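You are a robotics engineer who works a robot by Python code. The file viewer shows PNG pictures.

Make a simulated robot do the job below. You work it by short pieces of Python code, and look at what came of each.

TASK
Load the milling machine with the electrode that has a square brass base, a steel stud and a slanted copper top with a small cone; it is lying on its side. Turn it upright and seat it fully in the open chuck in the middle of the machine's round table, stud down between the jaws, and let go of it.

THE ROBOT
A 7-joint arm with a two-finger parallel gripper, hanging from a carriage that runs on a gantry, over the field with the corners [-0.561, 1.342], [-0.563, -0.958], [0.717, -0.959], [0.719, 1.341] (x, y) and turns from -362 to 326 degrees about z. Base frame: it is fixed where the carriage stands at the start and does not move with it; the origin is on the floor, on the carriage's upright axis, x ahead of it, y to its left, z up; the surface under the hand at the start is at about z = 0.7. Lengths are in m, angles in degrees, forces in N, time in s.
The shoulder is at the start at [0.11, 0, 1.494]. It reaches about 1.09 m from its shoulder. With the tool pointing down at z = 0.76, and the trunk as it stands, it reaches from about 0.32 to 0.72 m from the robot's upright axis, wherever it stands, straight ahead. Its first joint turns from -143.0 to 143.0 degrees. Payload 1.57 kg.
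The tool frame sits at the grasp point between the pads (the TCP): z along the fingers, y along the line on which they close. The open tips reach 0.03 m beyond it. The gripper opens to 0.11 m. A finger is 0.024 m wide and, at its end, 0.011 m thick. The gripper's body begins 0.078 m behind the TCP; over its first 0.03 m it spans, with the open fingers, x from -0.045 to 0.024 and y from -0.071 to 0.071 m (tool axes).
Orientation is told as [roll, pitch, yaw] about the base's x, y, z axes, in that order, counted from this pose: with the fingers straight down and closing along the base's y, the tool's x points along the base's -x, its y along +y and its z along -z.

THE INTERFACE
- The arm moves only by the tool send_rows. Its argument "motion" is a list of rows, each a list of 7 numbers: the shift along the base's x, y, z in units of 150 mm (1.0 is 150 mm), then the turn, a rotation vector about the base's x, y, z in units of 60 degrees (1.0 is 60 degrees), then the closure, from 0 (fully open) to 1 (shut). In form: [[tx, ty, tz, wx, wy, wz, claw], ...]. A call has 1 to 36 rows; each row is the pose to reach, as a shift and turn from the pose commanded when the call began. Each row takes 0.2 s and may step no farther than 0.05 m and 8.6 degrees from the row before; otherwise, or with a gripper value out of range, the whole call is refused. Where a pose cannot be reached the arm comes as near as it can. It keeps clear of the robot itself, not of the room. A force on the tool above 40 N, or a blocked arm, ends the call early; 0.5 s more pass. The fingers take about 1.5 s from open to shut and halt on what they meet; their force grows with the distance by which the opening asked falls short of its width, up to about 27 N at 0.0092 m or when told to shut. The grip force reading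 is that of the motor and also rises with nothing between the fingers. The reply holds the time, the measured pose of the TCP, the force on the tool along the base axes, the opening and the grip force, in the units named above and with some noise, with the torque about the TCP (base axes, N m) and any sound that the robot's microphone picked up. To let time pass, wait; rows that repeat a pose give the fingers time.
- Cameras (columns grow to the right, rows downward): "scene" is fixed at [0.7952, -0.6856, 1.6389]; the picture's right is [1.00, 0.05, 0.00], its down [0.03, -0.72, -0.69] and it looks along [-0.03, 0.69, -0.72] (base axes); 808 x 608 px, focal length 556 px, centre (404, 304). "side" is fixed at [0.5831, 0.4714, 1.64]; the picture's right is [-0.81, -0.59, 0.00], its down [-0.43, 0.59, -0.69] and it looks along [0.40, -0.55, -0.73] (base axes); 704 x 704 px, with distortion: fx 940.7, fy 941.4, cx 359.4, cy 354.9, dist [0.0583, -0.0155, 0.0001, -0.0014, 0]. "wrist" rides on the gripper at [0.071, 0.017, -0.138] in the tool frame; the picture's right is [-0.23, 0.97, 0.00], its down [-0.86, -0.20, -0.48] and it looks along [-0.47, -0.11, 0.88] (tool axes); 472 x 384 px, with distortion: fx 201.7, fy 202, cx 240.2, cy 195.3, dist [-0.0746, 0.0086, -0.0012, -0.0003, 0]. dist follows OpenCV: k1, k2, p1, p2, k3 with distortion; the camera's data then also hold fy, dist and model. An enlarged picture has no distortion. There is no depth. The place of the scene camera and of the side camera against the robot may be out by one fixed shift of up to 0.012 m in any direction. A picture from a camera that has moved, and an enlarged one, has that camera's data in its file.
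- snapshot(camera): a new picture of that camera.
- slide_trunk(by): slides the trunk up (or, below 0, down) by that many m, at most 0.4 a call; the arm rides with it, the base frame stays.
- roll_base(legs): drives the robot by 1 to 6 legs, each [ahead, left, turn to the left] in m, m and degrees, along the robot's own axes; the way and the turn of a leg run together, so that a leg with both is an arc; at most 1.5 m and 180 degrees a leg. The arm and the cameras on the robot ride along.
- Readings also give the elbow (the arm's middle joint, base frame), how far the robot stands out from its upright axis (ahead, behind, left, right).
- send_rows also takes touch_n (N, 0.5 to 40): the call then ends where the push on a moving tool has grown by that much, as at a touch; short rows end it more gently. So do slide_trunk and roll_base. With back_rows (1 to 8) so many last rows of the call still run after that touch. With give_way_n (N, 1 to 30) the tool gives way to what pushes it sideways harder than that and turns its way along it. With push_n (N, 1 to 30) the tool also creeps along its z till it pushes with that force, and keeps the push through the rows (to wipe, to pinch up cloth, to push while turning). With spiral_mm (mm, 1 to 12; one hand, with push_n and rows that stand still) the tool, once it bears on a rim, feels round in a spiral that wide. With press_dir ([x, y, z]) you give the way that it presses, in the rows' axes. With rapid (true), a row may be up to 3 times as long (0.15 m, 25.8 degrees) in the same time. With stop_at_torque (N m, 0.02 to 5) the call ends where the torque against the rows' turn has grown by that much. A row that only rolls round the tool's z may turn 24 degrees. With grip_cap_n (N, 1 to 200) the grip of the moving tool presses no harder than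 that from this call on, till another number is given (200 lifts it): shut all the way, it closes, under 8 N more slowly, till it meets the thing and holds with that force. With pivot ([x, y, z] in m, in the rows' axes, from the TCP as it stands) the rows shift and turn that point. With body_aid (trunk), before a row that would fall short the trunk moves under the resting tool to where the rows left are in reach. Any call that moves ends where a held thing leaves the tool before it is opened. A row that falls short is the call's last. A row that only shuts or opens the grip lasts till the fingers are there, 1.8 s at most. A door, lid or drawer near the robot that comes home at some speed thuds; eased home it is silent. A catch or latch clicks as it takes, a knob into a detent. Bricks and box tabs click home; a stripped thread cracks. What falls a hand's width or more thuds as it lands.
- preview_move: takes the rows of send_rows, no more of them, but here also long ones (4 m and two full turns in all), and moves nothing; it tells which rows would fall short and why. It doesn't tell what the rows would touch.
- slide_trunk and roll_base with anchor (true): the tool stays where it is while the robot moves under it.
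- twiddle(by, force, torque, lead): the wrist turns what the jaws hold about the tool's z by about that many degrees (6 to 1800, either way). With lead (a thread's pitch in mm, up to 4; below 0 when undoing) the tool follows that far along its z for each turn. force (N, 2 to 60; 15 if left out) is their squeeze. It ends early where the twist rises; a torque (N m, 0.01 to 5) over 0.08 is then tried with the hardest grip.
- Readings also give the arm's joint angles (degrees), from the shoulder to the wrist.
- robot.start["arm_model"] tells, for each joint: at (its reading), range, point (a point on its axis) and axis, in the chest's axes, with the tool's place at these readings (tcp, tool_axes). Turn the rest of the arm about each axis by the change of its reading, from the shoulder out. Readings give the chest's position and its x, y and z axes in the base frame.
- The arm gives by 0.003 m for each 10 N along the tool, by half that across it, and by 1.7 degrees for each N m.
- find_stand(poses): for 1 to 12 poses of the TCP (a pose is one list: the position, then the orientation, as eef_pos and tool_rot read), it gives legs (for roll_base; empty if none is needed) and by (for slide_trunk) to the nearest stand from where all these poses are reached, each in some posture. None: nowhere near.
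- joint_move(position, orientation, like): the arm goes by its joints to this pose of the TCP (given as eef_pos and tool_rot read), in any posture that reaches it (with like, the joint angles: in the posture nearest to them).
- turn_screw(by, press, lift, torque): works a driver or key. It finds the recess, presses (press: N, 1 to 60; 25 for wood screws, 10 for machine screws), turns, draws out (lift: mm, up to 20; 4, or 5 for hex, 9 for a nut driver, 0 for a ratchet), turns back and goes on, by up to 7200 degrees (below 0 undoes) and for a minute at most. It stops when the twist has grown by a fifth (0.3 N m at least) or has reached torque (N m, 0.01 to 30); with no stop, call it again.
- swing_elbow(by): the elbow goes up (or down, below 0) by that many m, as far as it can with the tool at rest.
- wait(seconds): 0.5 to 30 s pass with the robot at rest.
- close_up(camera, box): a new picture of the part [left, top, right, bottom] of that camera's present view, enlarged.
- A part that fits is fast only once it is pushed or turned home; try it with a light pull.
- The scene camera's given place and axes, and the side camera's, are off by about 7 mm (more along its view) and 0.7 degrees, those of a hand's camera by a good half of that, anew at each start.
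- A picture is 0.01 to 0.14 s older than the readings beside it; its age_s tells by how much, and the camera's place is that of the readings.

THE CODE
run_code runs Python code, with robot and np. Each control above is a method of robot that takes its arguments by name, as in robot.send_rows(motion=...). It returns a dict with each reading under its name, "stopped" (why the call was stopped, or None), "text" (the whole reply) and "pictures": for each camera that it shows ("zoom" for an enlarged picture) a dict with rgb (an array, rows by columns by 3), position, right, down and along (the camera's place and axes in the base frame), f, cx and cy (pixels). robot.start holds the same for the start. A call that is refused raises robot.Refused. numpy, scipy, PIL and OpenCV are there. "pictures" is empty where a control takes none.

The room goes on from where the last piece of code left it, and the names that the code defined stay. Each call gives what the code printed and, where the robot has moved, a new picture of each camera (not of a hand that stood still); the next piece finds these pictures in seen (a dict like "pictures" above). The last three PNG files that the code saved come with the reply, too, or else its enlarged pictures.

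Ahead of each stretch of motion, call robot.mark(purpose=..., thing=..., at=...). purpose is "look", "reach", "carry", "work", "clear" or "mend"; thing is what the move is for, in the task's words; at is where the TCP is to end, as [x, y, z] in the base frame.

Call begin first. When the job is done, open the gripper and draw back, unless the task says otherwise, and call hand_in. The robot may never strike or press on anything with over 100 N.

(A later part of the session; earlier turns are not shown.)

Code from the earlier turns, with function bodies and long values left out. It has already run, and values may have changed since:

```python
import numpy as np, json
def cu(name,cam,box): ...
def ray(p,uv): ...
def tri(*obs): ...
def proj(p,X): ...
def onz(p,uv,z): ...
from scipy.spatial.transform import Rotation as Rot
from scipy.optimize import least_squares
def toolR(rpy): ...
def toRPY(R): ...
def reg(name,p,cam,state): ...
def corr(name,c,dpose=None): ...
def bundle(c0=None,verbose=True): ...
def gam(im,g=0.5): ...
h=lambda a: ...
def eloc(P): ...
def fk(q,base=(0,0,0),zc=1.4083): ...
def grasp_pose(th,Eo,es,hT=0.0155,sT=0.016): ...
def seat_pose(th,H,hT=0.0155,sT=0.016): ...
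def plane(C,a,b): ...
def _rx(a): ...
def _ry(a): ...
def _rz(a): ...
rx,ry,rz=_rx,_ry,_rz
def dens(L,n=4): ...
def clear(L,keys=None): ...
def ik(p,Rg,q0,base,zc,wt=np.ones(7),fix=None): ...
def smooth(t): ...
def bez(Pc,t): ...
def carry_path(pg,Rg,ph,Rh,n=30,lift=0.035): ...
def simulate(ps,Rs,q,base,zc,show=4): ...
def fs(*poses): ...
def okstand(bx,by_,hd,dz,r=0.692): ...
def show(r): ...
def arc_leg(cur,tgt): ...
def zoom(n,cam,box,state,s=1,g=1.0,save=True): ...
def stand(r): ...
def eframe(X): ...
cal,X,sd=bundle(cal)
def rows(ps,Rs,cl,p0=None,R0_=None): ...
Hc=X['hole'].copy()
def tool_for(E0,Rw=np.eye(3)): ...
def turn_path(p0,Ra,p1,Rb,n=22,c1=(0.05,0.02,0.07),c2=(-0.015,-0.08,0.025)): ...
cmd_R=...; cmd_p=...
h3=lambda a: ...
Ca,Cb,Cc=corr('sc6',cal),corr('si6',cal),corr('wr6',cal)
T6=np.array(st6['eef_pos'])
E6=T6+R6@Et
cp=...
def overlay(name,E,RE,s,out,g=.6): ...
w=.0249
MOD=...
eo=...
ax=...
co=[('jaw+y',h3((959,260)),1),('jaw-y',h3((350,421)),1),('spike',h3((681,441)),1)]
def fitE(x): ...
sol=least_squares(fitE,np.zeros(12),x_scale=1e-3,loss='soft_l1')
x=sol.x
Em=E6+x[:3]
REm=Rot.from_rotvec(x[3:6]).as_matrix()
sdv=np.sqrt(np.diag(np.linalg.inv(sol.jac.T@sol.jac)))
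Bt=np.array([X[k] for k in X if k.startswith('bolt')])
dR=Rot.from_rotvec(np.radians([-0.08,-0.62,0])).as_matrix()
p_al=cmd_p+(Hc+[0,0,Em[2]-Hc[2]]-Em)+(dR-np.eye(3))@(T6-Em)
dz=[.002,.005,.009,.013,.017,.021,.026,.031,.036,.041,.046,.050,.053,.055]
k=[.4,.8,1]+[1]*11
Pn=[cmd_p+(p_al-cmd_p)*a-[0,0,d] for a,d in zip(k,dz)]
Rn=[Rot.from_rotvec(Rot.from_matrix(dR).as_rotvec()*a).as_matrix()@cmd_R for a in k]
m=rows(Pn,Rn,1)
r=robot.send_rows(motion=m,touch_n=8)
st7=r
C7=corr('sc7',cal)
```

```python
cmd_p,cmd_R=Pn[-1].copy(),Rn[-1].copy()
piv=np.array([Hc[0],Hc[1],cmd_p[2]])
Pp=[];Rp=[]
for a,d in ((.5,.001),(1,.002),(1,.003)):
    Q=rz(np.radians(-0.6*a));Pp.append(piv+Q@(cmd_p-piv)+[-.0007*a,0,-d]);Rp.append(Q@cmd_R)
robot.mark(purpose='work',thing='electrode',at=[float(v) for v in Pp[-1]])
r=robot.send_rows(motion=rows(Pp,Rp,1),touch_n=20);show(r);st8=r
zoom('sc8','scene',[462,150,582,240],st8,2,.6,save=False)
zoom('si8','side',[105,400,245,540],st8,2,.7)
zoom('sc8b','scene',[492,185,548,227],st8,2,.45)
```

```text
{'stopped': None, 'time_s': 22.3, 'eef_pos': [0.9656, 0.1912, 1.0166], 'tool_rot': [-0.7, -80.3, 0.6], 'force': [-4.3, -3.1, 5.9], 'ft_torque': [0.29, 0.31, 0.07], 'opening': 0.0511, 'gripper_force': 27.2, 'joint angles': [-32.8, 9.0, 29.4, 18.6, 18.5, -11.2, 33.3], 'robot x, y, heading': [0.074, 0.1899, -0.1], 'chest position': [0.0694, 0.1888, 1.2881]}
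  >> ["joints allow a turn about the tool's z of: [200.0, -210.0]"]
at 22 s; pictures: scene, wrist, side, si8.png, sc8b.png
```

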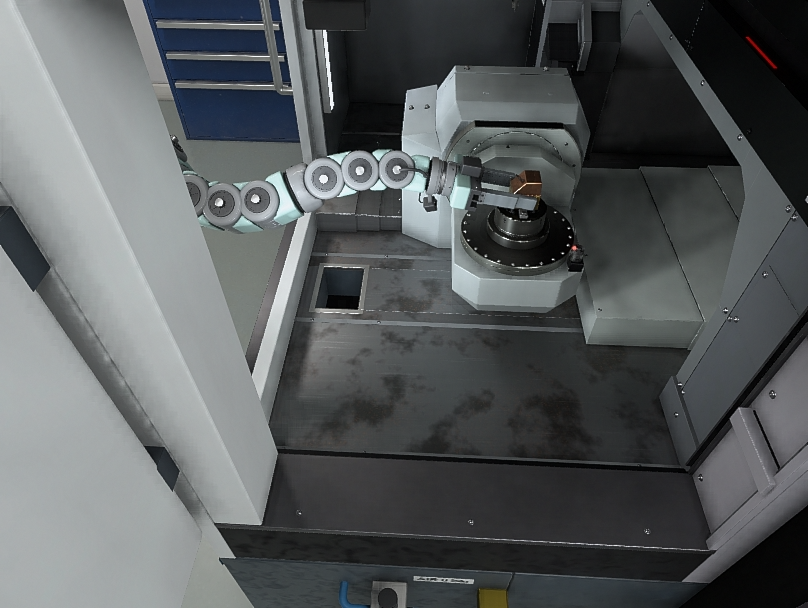

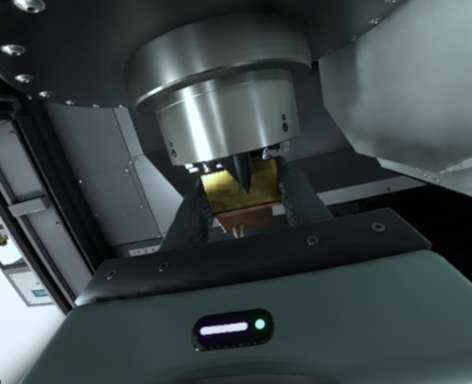

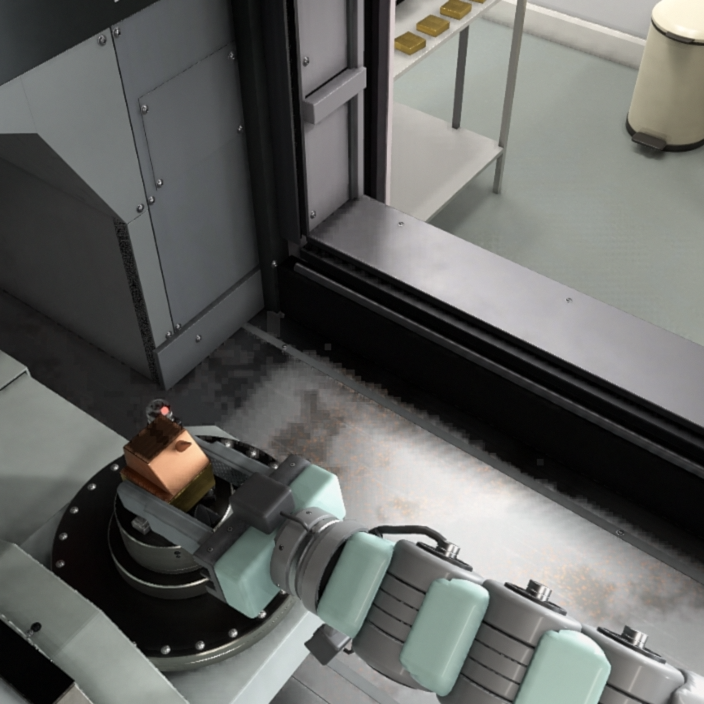

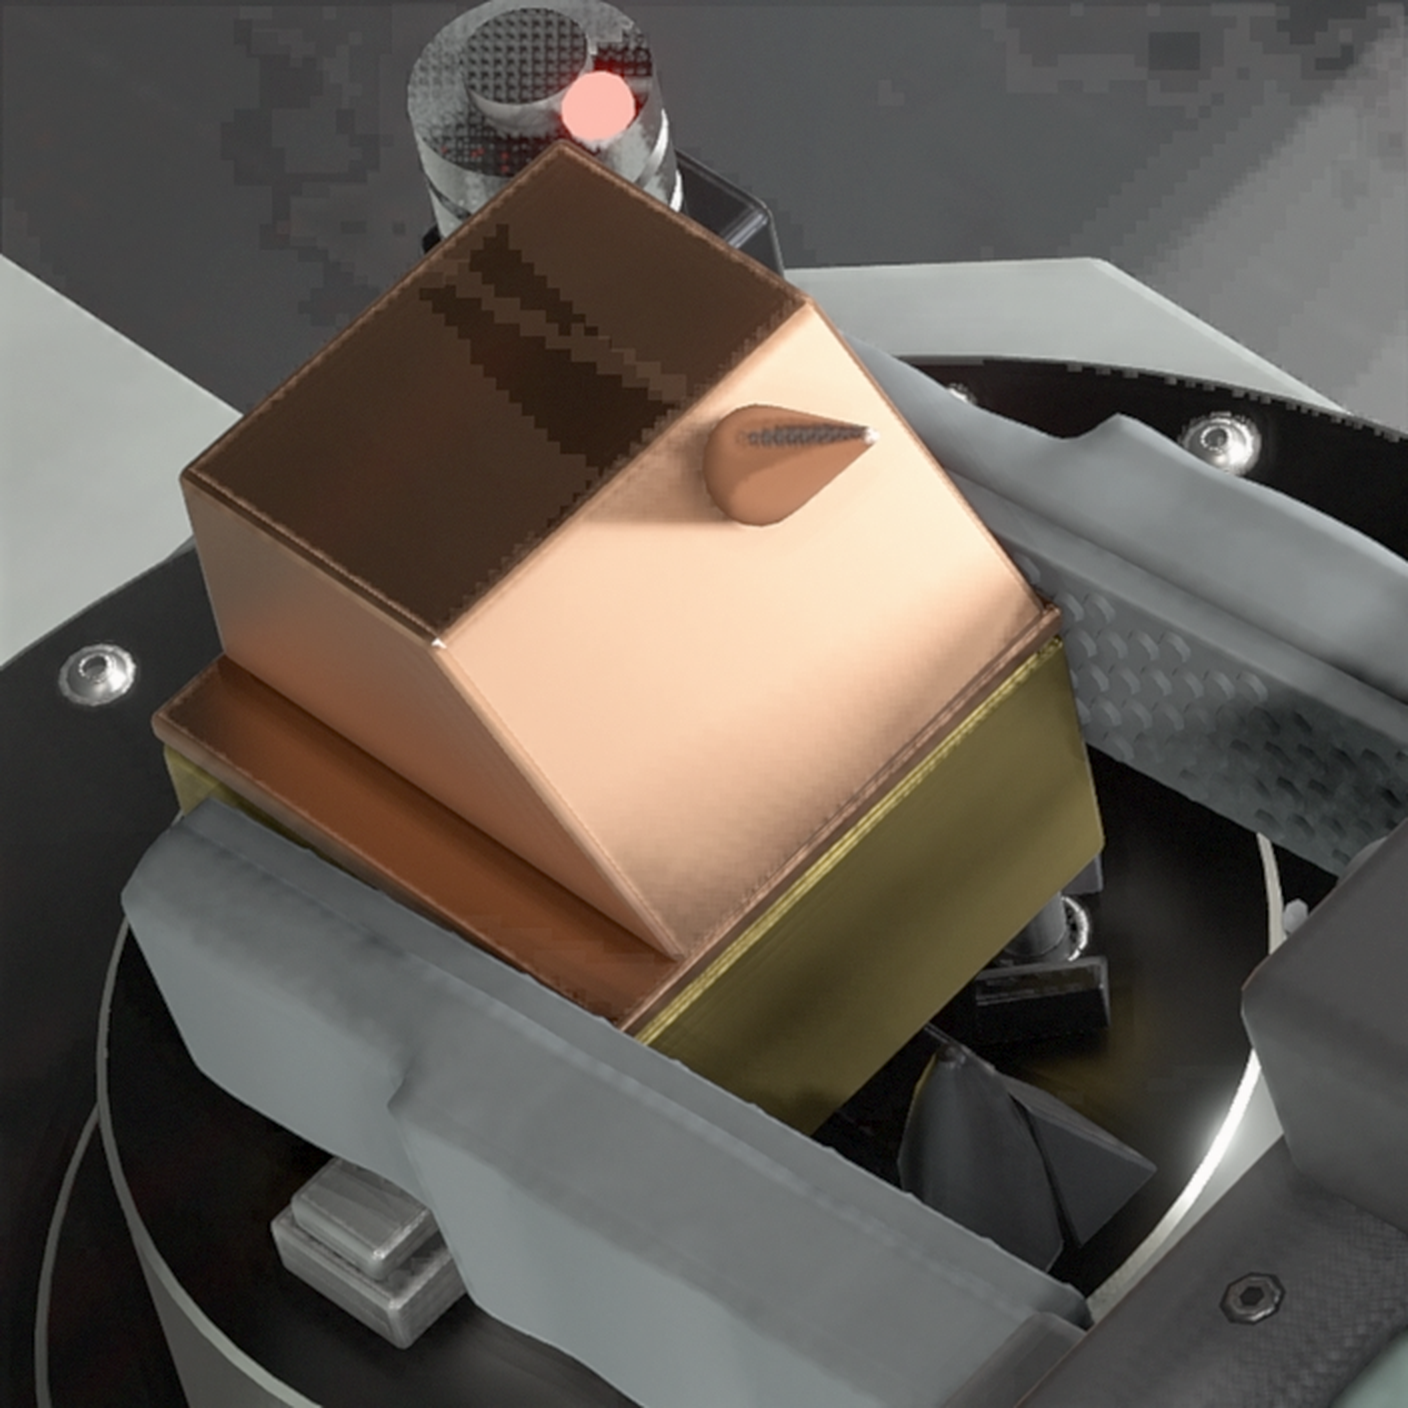

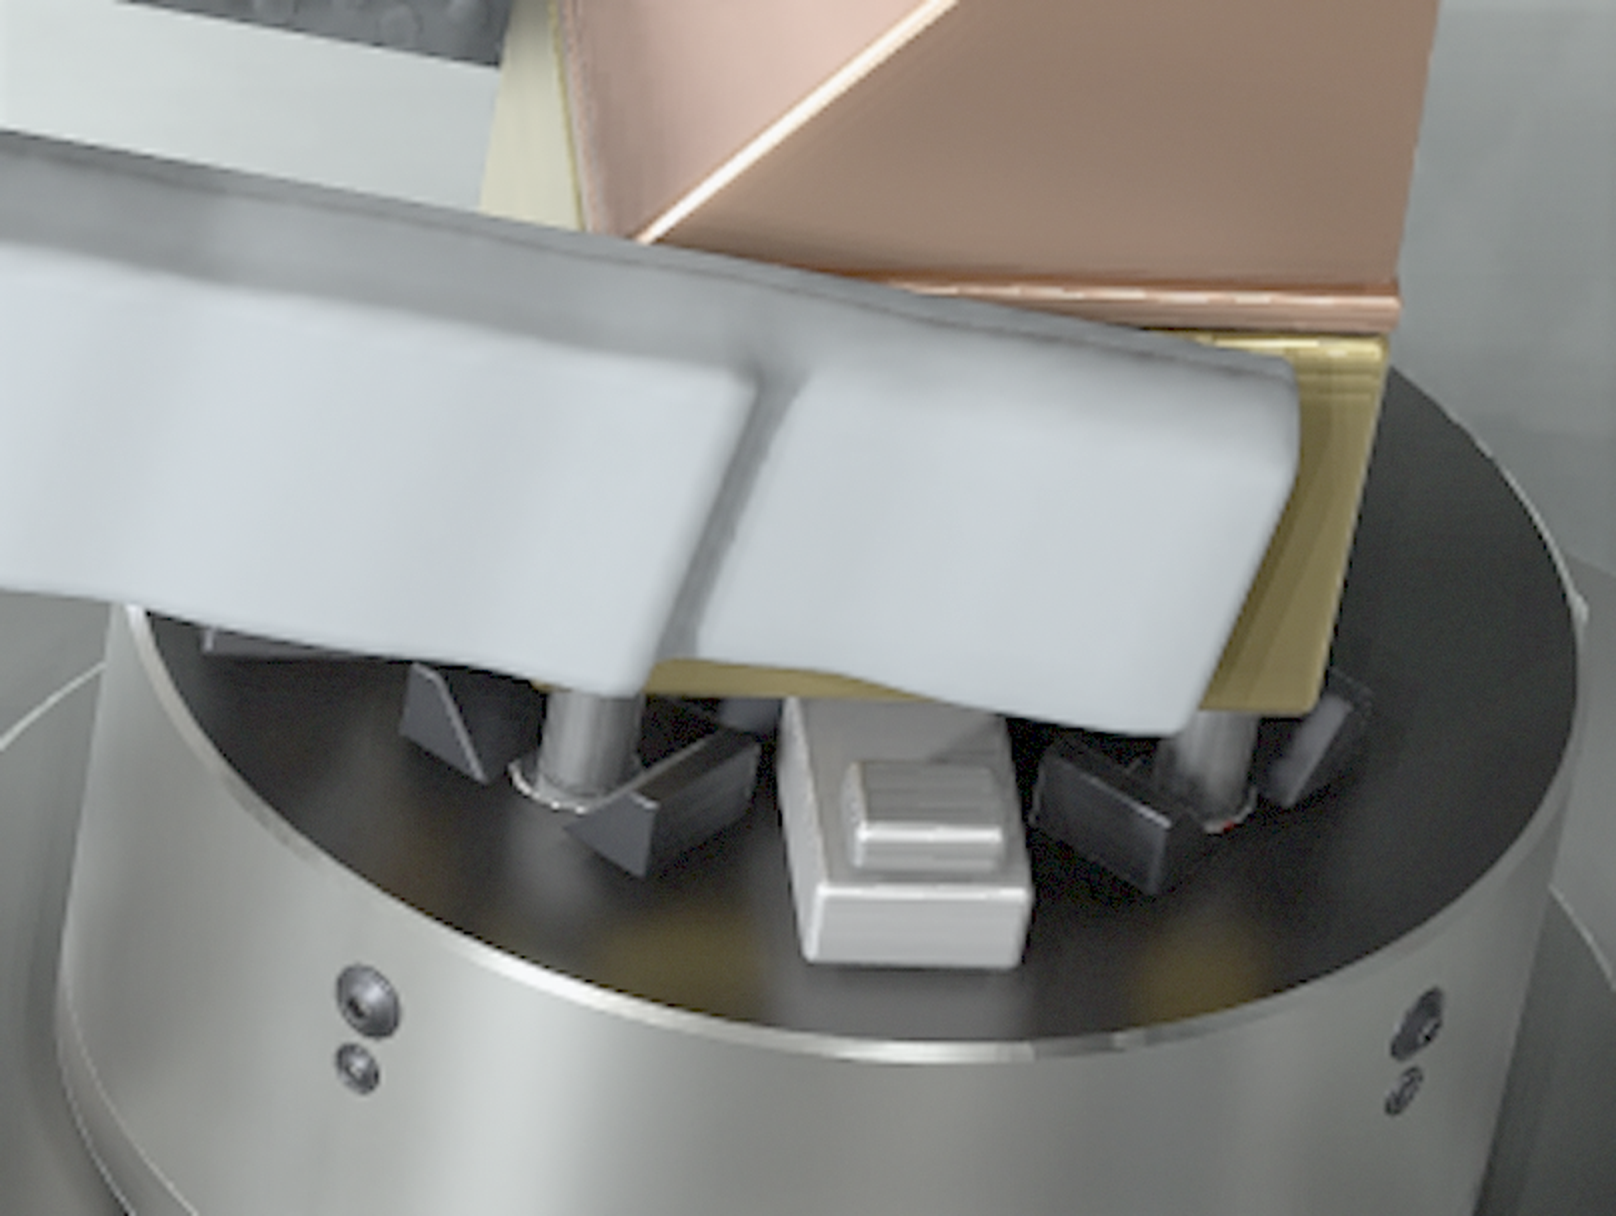

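```python
C8,D8=corr('sc8',cal),corr('si8',cal)
for k,(a,b) in {'t-+':((843,275),(439,644)),'t++':((1042,280),(182,478)),'t+-':((1078,453),(564,142)),'t--':((872,450),(807,301)),'tip':((730,331),(873,436))}.items():
    Pk,e=tri((C8,h(a)),(D8,h(b)));P6=tri((Ca,h(cp[k][0])),(Cb,h(cp[k][1])))[0];loc=REm.T@(P6-Em)
    print(k,'origin from this corner (mm from bore top)',(Pk-loc-Hc)*1000,e)
cmd_p,cmd_R=Pp[-1].copy(),Rp[-1].copy()
p1=cmd_p+[0,0,.003];pe=p1+[-.115,0,.085]
t=np.arange(1,9)/8;s=.35*t+.65*smooth(t)
Pw=list(bez([p1+[0,0,.001],p1+[-.03,0,.02],p1+[-.07,0,.05],pe],s))
m=rows([p1,p1,p1+[0,0,.001]]+Pw,[cmd_R]*11,[.5,.25,.2,.15,.1,.05,0,0,0,0,0])
print(robot.preview_move(motion=m)['text'])
base,zc=stand(st8);q,e=ik(pe,cmd_R,np.array(st8['joint angles']),base,zc);print(q,e,clear(fk(q,base,zc)[0]))
```

```text
t-+ origin from this corner (mm from bore top) [0.0015 0.0844 4.5721] [0.0002, 0.0002]
t++ origin from this corner (mm from bore top) [ 0.3367 -0.1946  4.4057] [0.0002, 0.0002]
t+- origin from this corner (mm from bore top) [ 0.0516 -0.3013  4.3159] [0.0003, 0.0003]
t-- origin from this corner (mm from bore top) [ 0.218  -0.0334  4.3899] [0.0001, 0.0001]
tip origin from this corner (mm from bore top) [0.2257 0.0414 4.1474] [0.0002, 0.0002]
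every row is in reach
[ -7.9226   6.957   27.6859  32.0938  21.418  -21.7871  40.5874] 0.0008059811137795747 {'jamb': np.float64(0.2560778361745438), 'post': np.float64(0.3459448105551432), 'sill': np.float64(0.1691624124888965), 'ledge': np.float64(0.3570534812981777), 'cover': np.float64(0.23943781679221923), 'hous': np.float64(0.21498789085114425), 'cheek': np.float64(0.2268943767004163), 'table': np.float64(0.26280017951103285), 'wall': np.float64(0.5291412748201343), 'jamb2': np.float64(0.33417917920418705)}
at 22 s; pictures: scene, wrist, side
```

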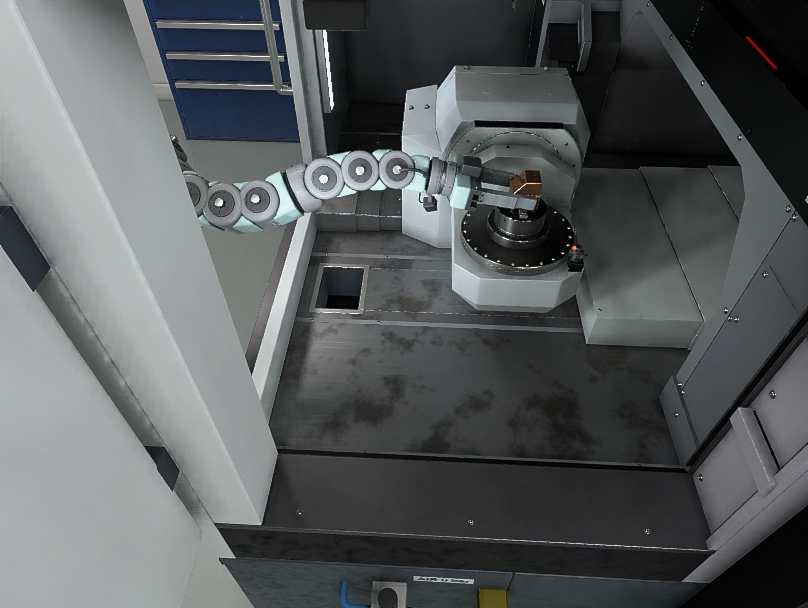

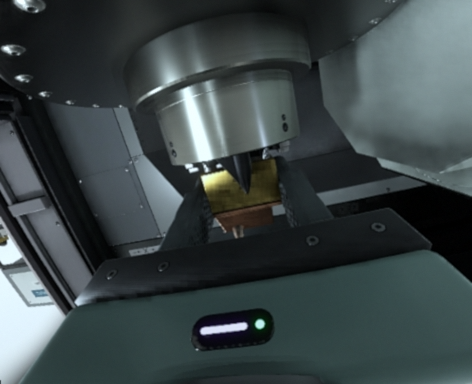

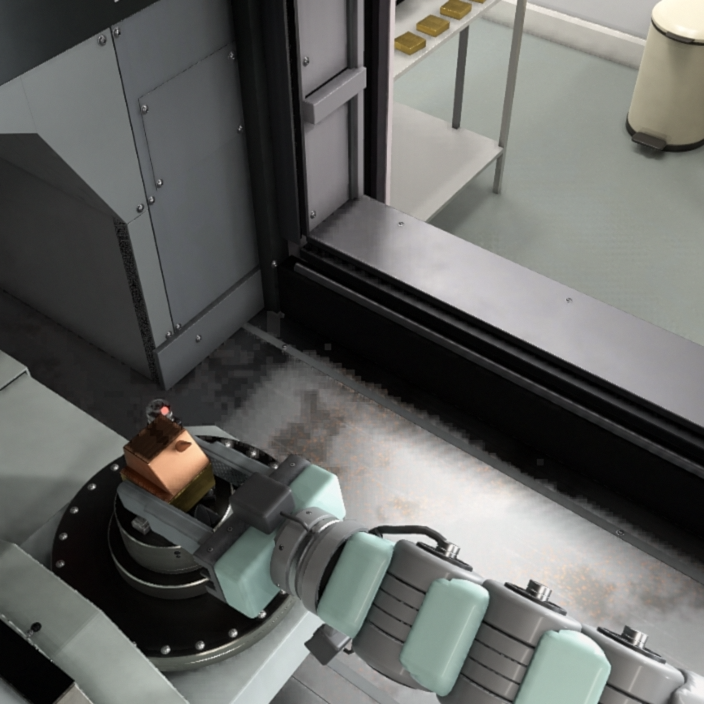

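```python
robot.mark(purpose='clear',thing='electrode',at=[float(v) for v in pe])
r=robot.send_rows(motion=m);show(r);st9=r
zoom('sc9','scene',[480,160,570,232],st9,2,.55)
zoom('si9','side',[105,400,245,540],st9,2,.7)
zoom('wr9','wrist',[160,40,330,180],st9,2,.7)
```

```text
{'stopped': None, 'time_s': 25.5, 'eef_pos': [0.8513, 0.1917, 1.0992], 'tool_rot': [-0.8, -80.1, 0.2], 'force': [-0.3, -0.1, 0.2], 'ft_torque': [0.01, 0.01, -0.02], 'opening': 0.1093, 'gripper_force': 0.1, 'joint angles': [-7.7, 7.1, 27.6, 32.2, 22.0, -22.1, 40.4], 'robot x, y, heading': [0.074, 0.19, -0.1], 'chest position': [0.0698, 0.1881, 1.2889]}
  >> ["joints allow a turn about the tool's z of: [220.0, -220.0]"]
at 26 s; pictures: scene, wrist, side, sc9.png, si9.png, wr9.png
```

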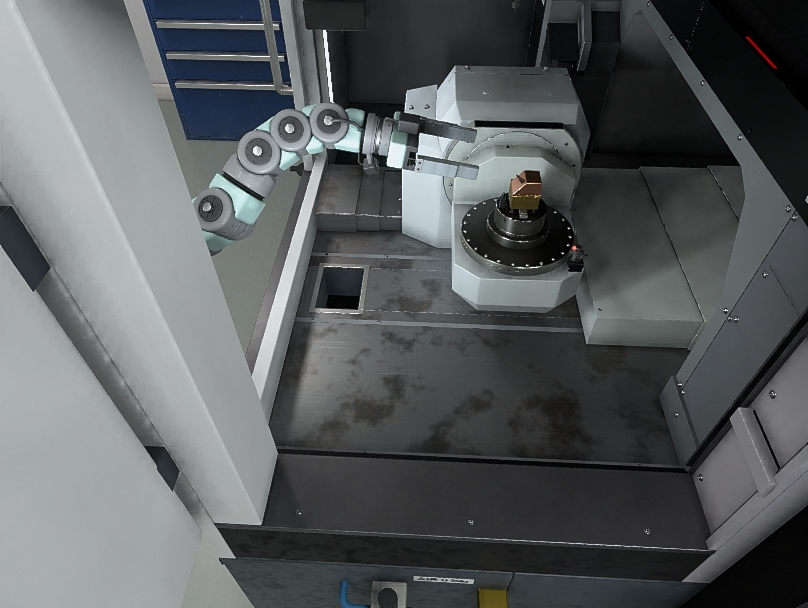

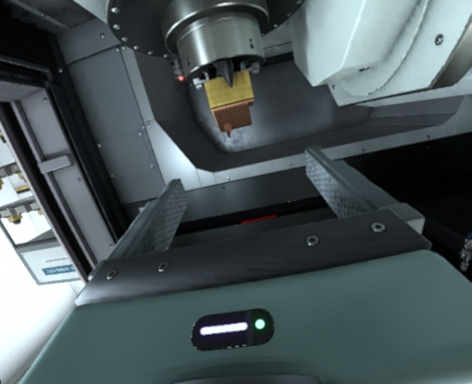

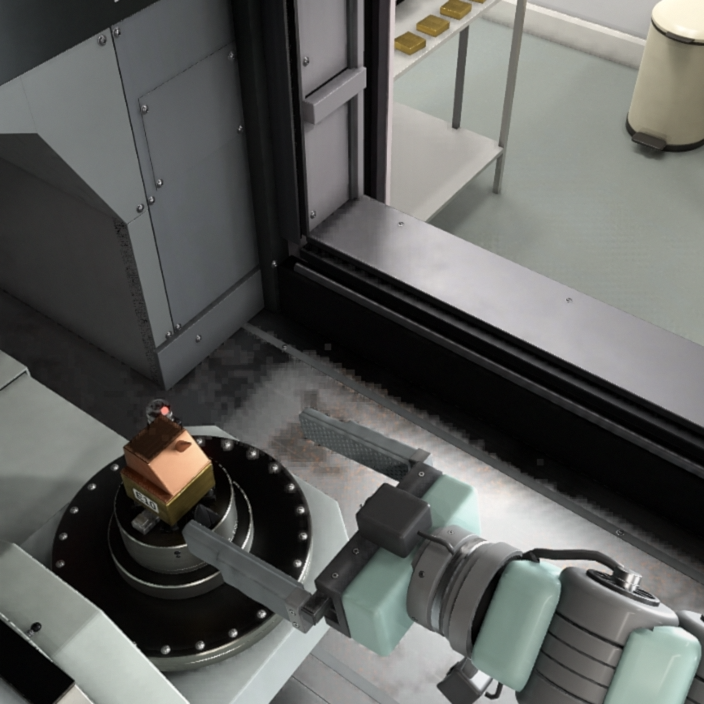

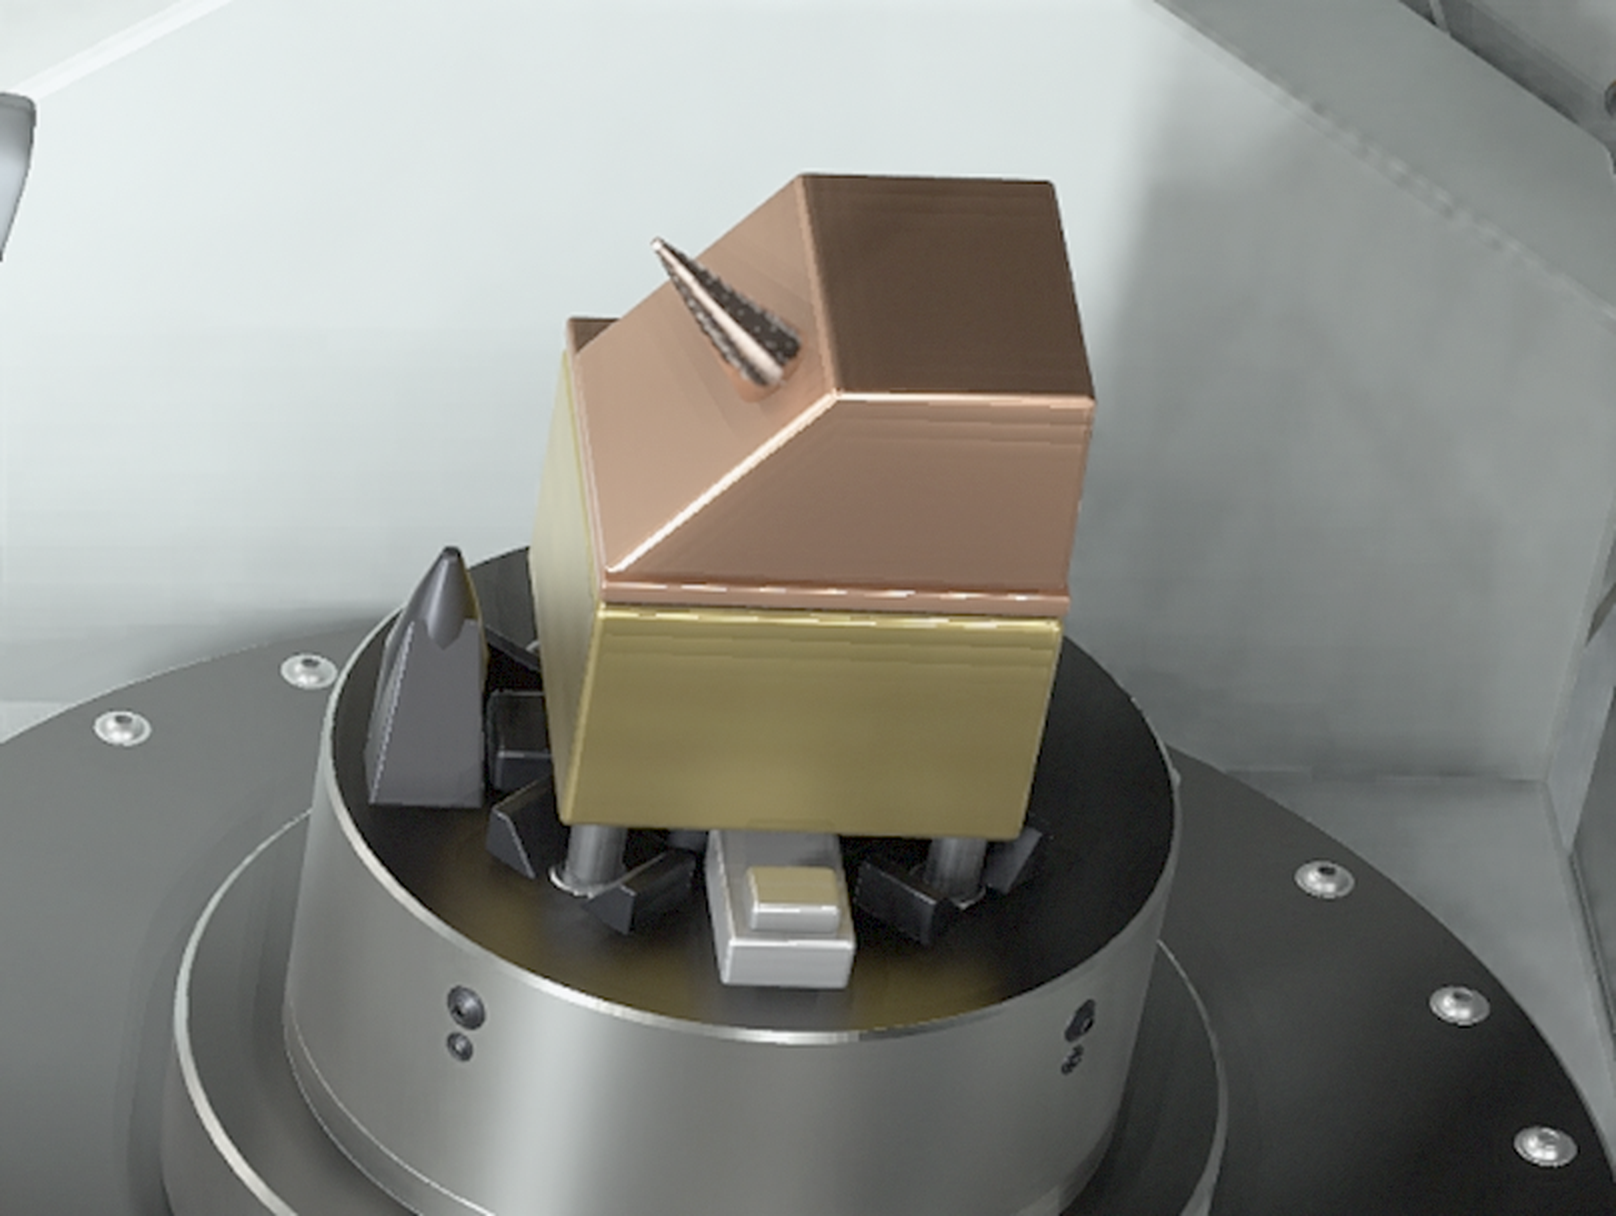

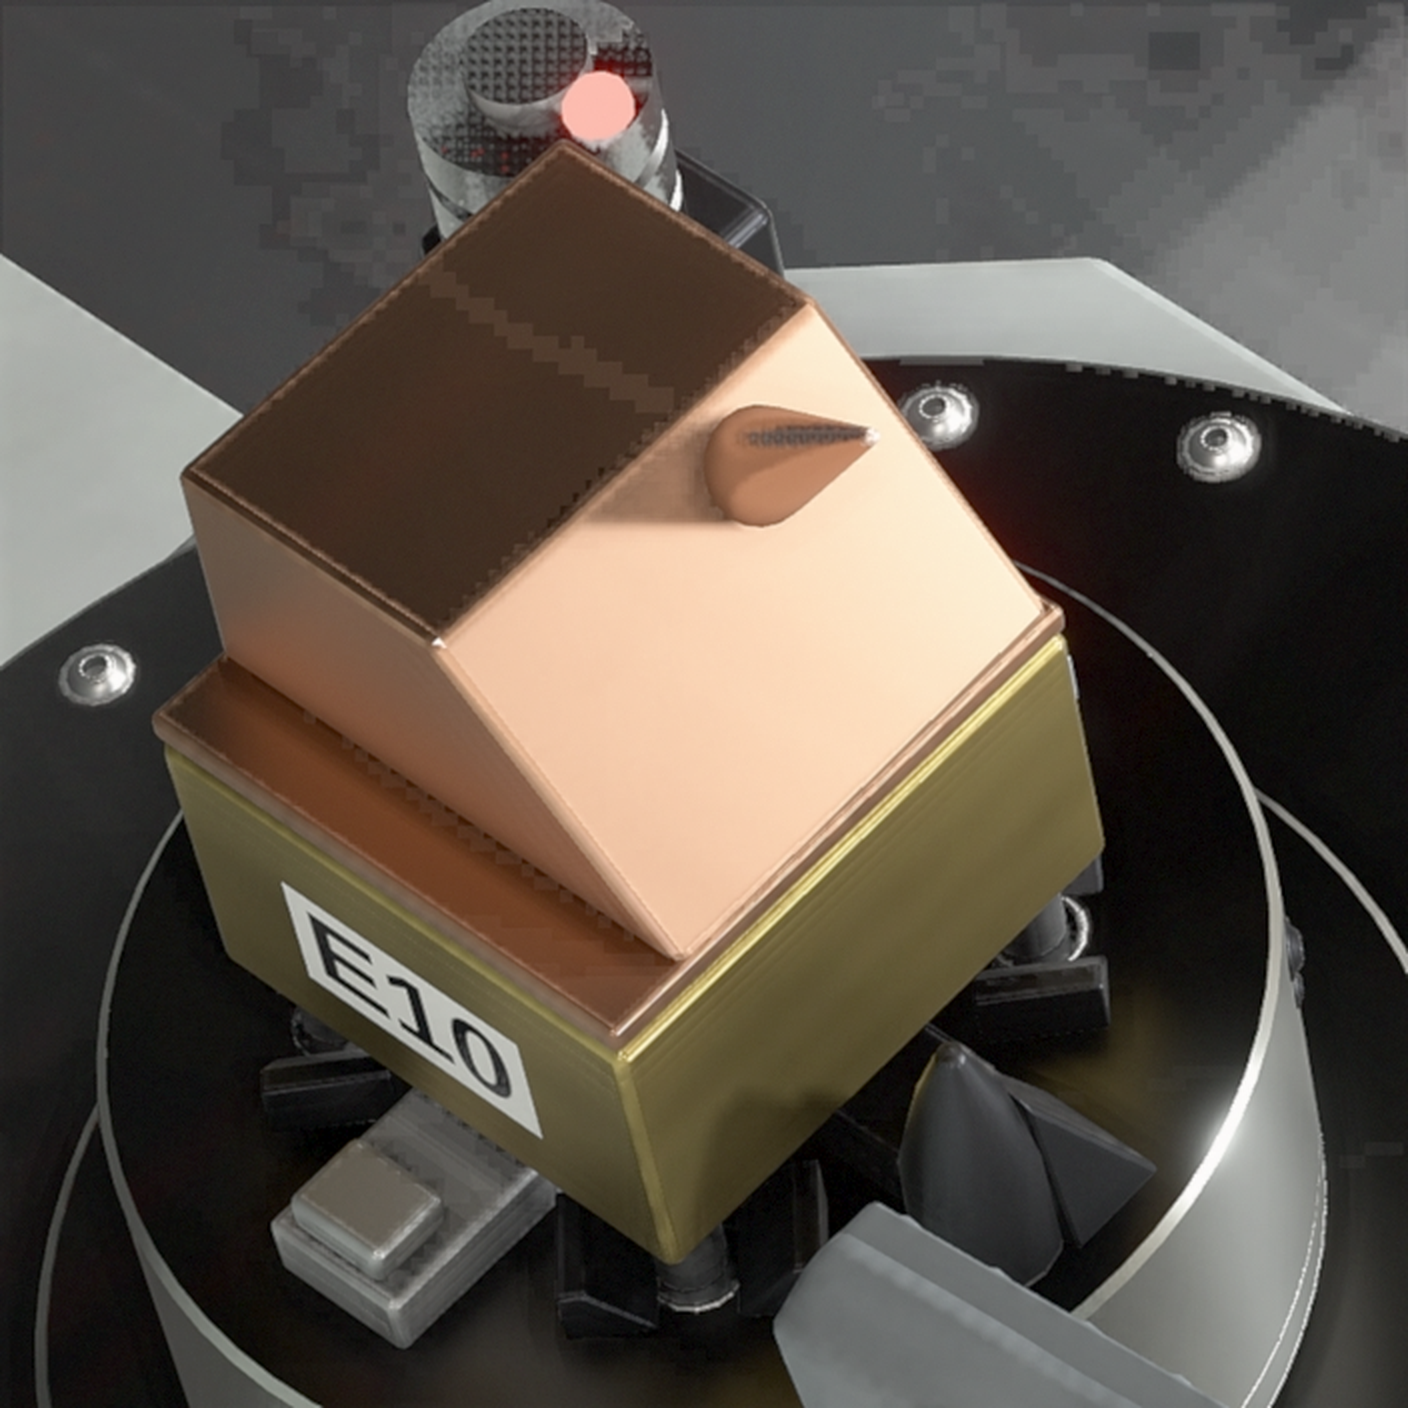

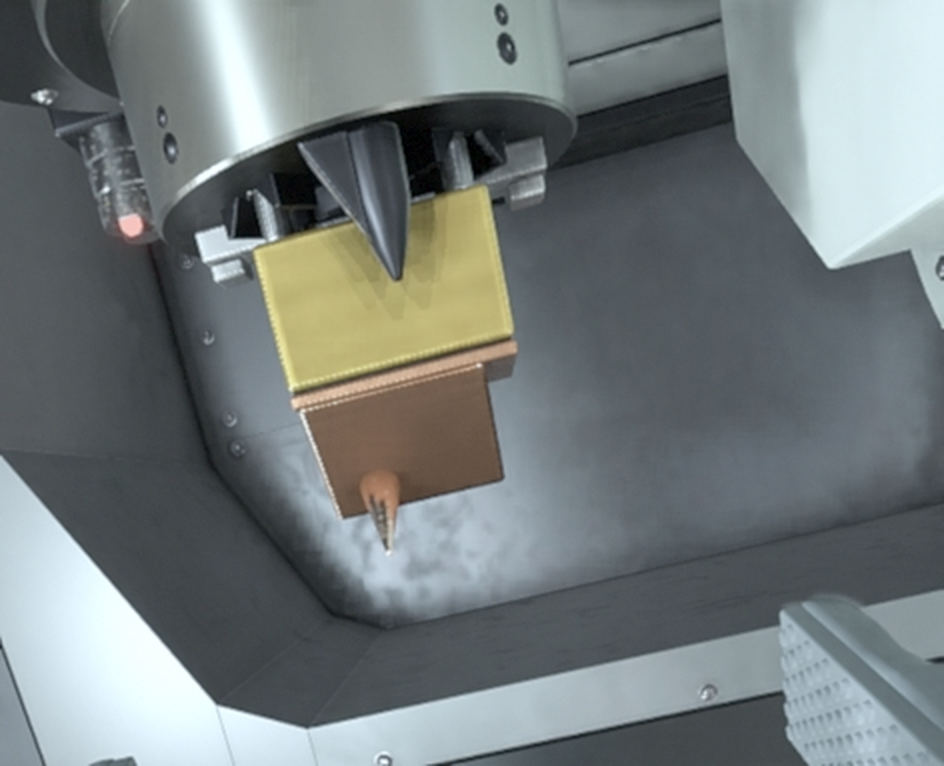

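Request:
hand_in()

```text
Handed in.
```

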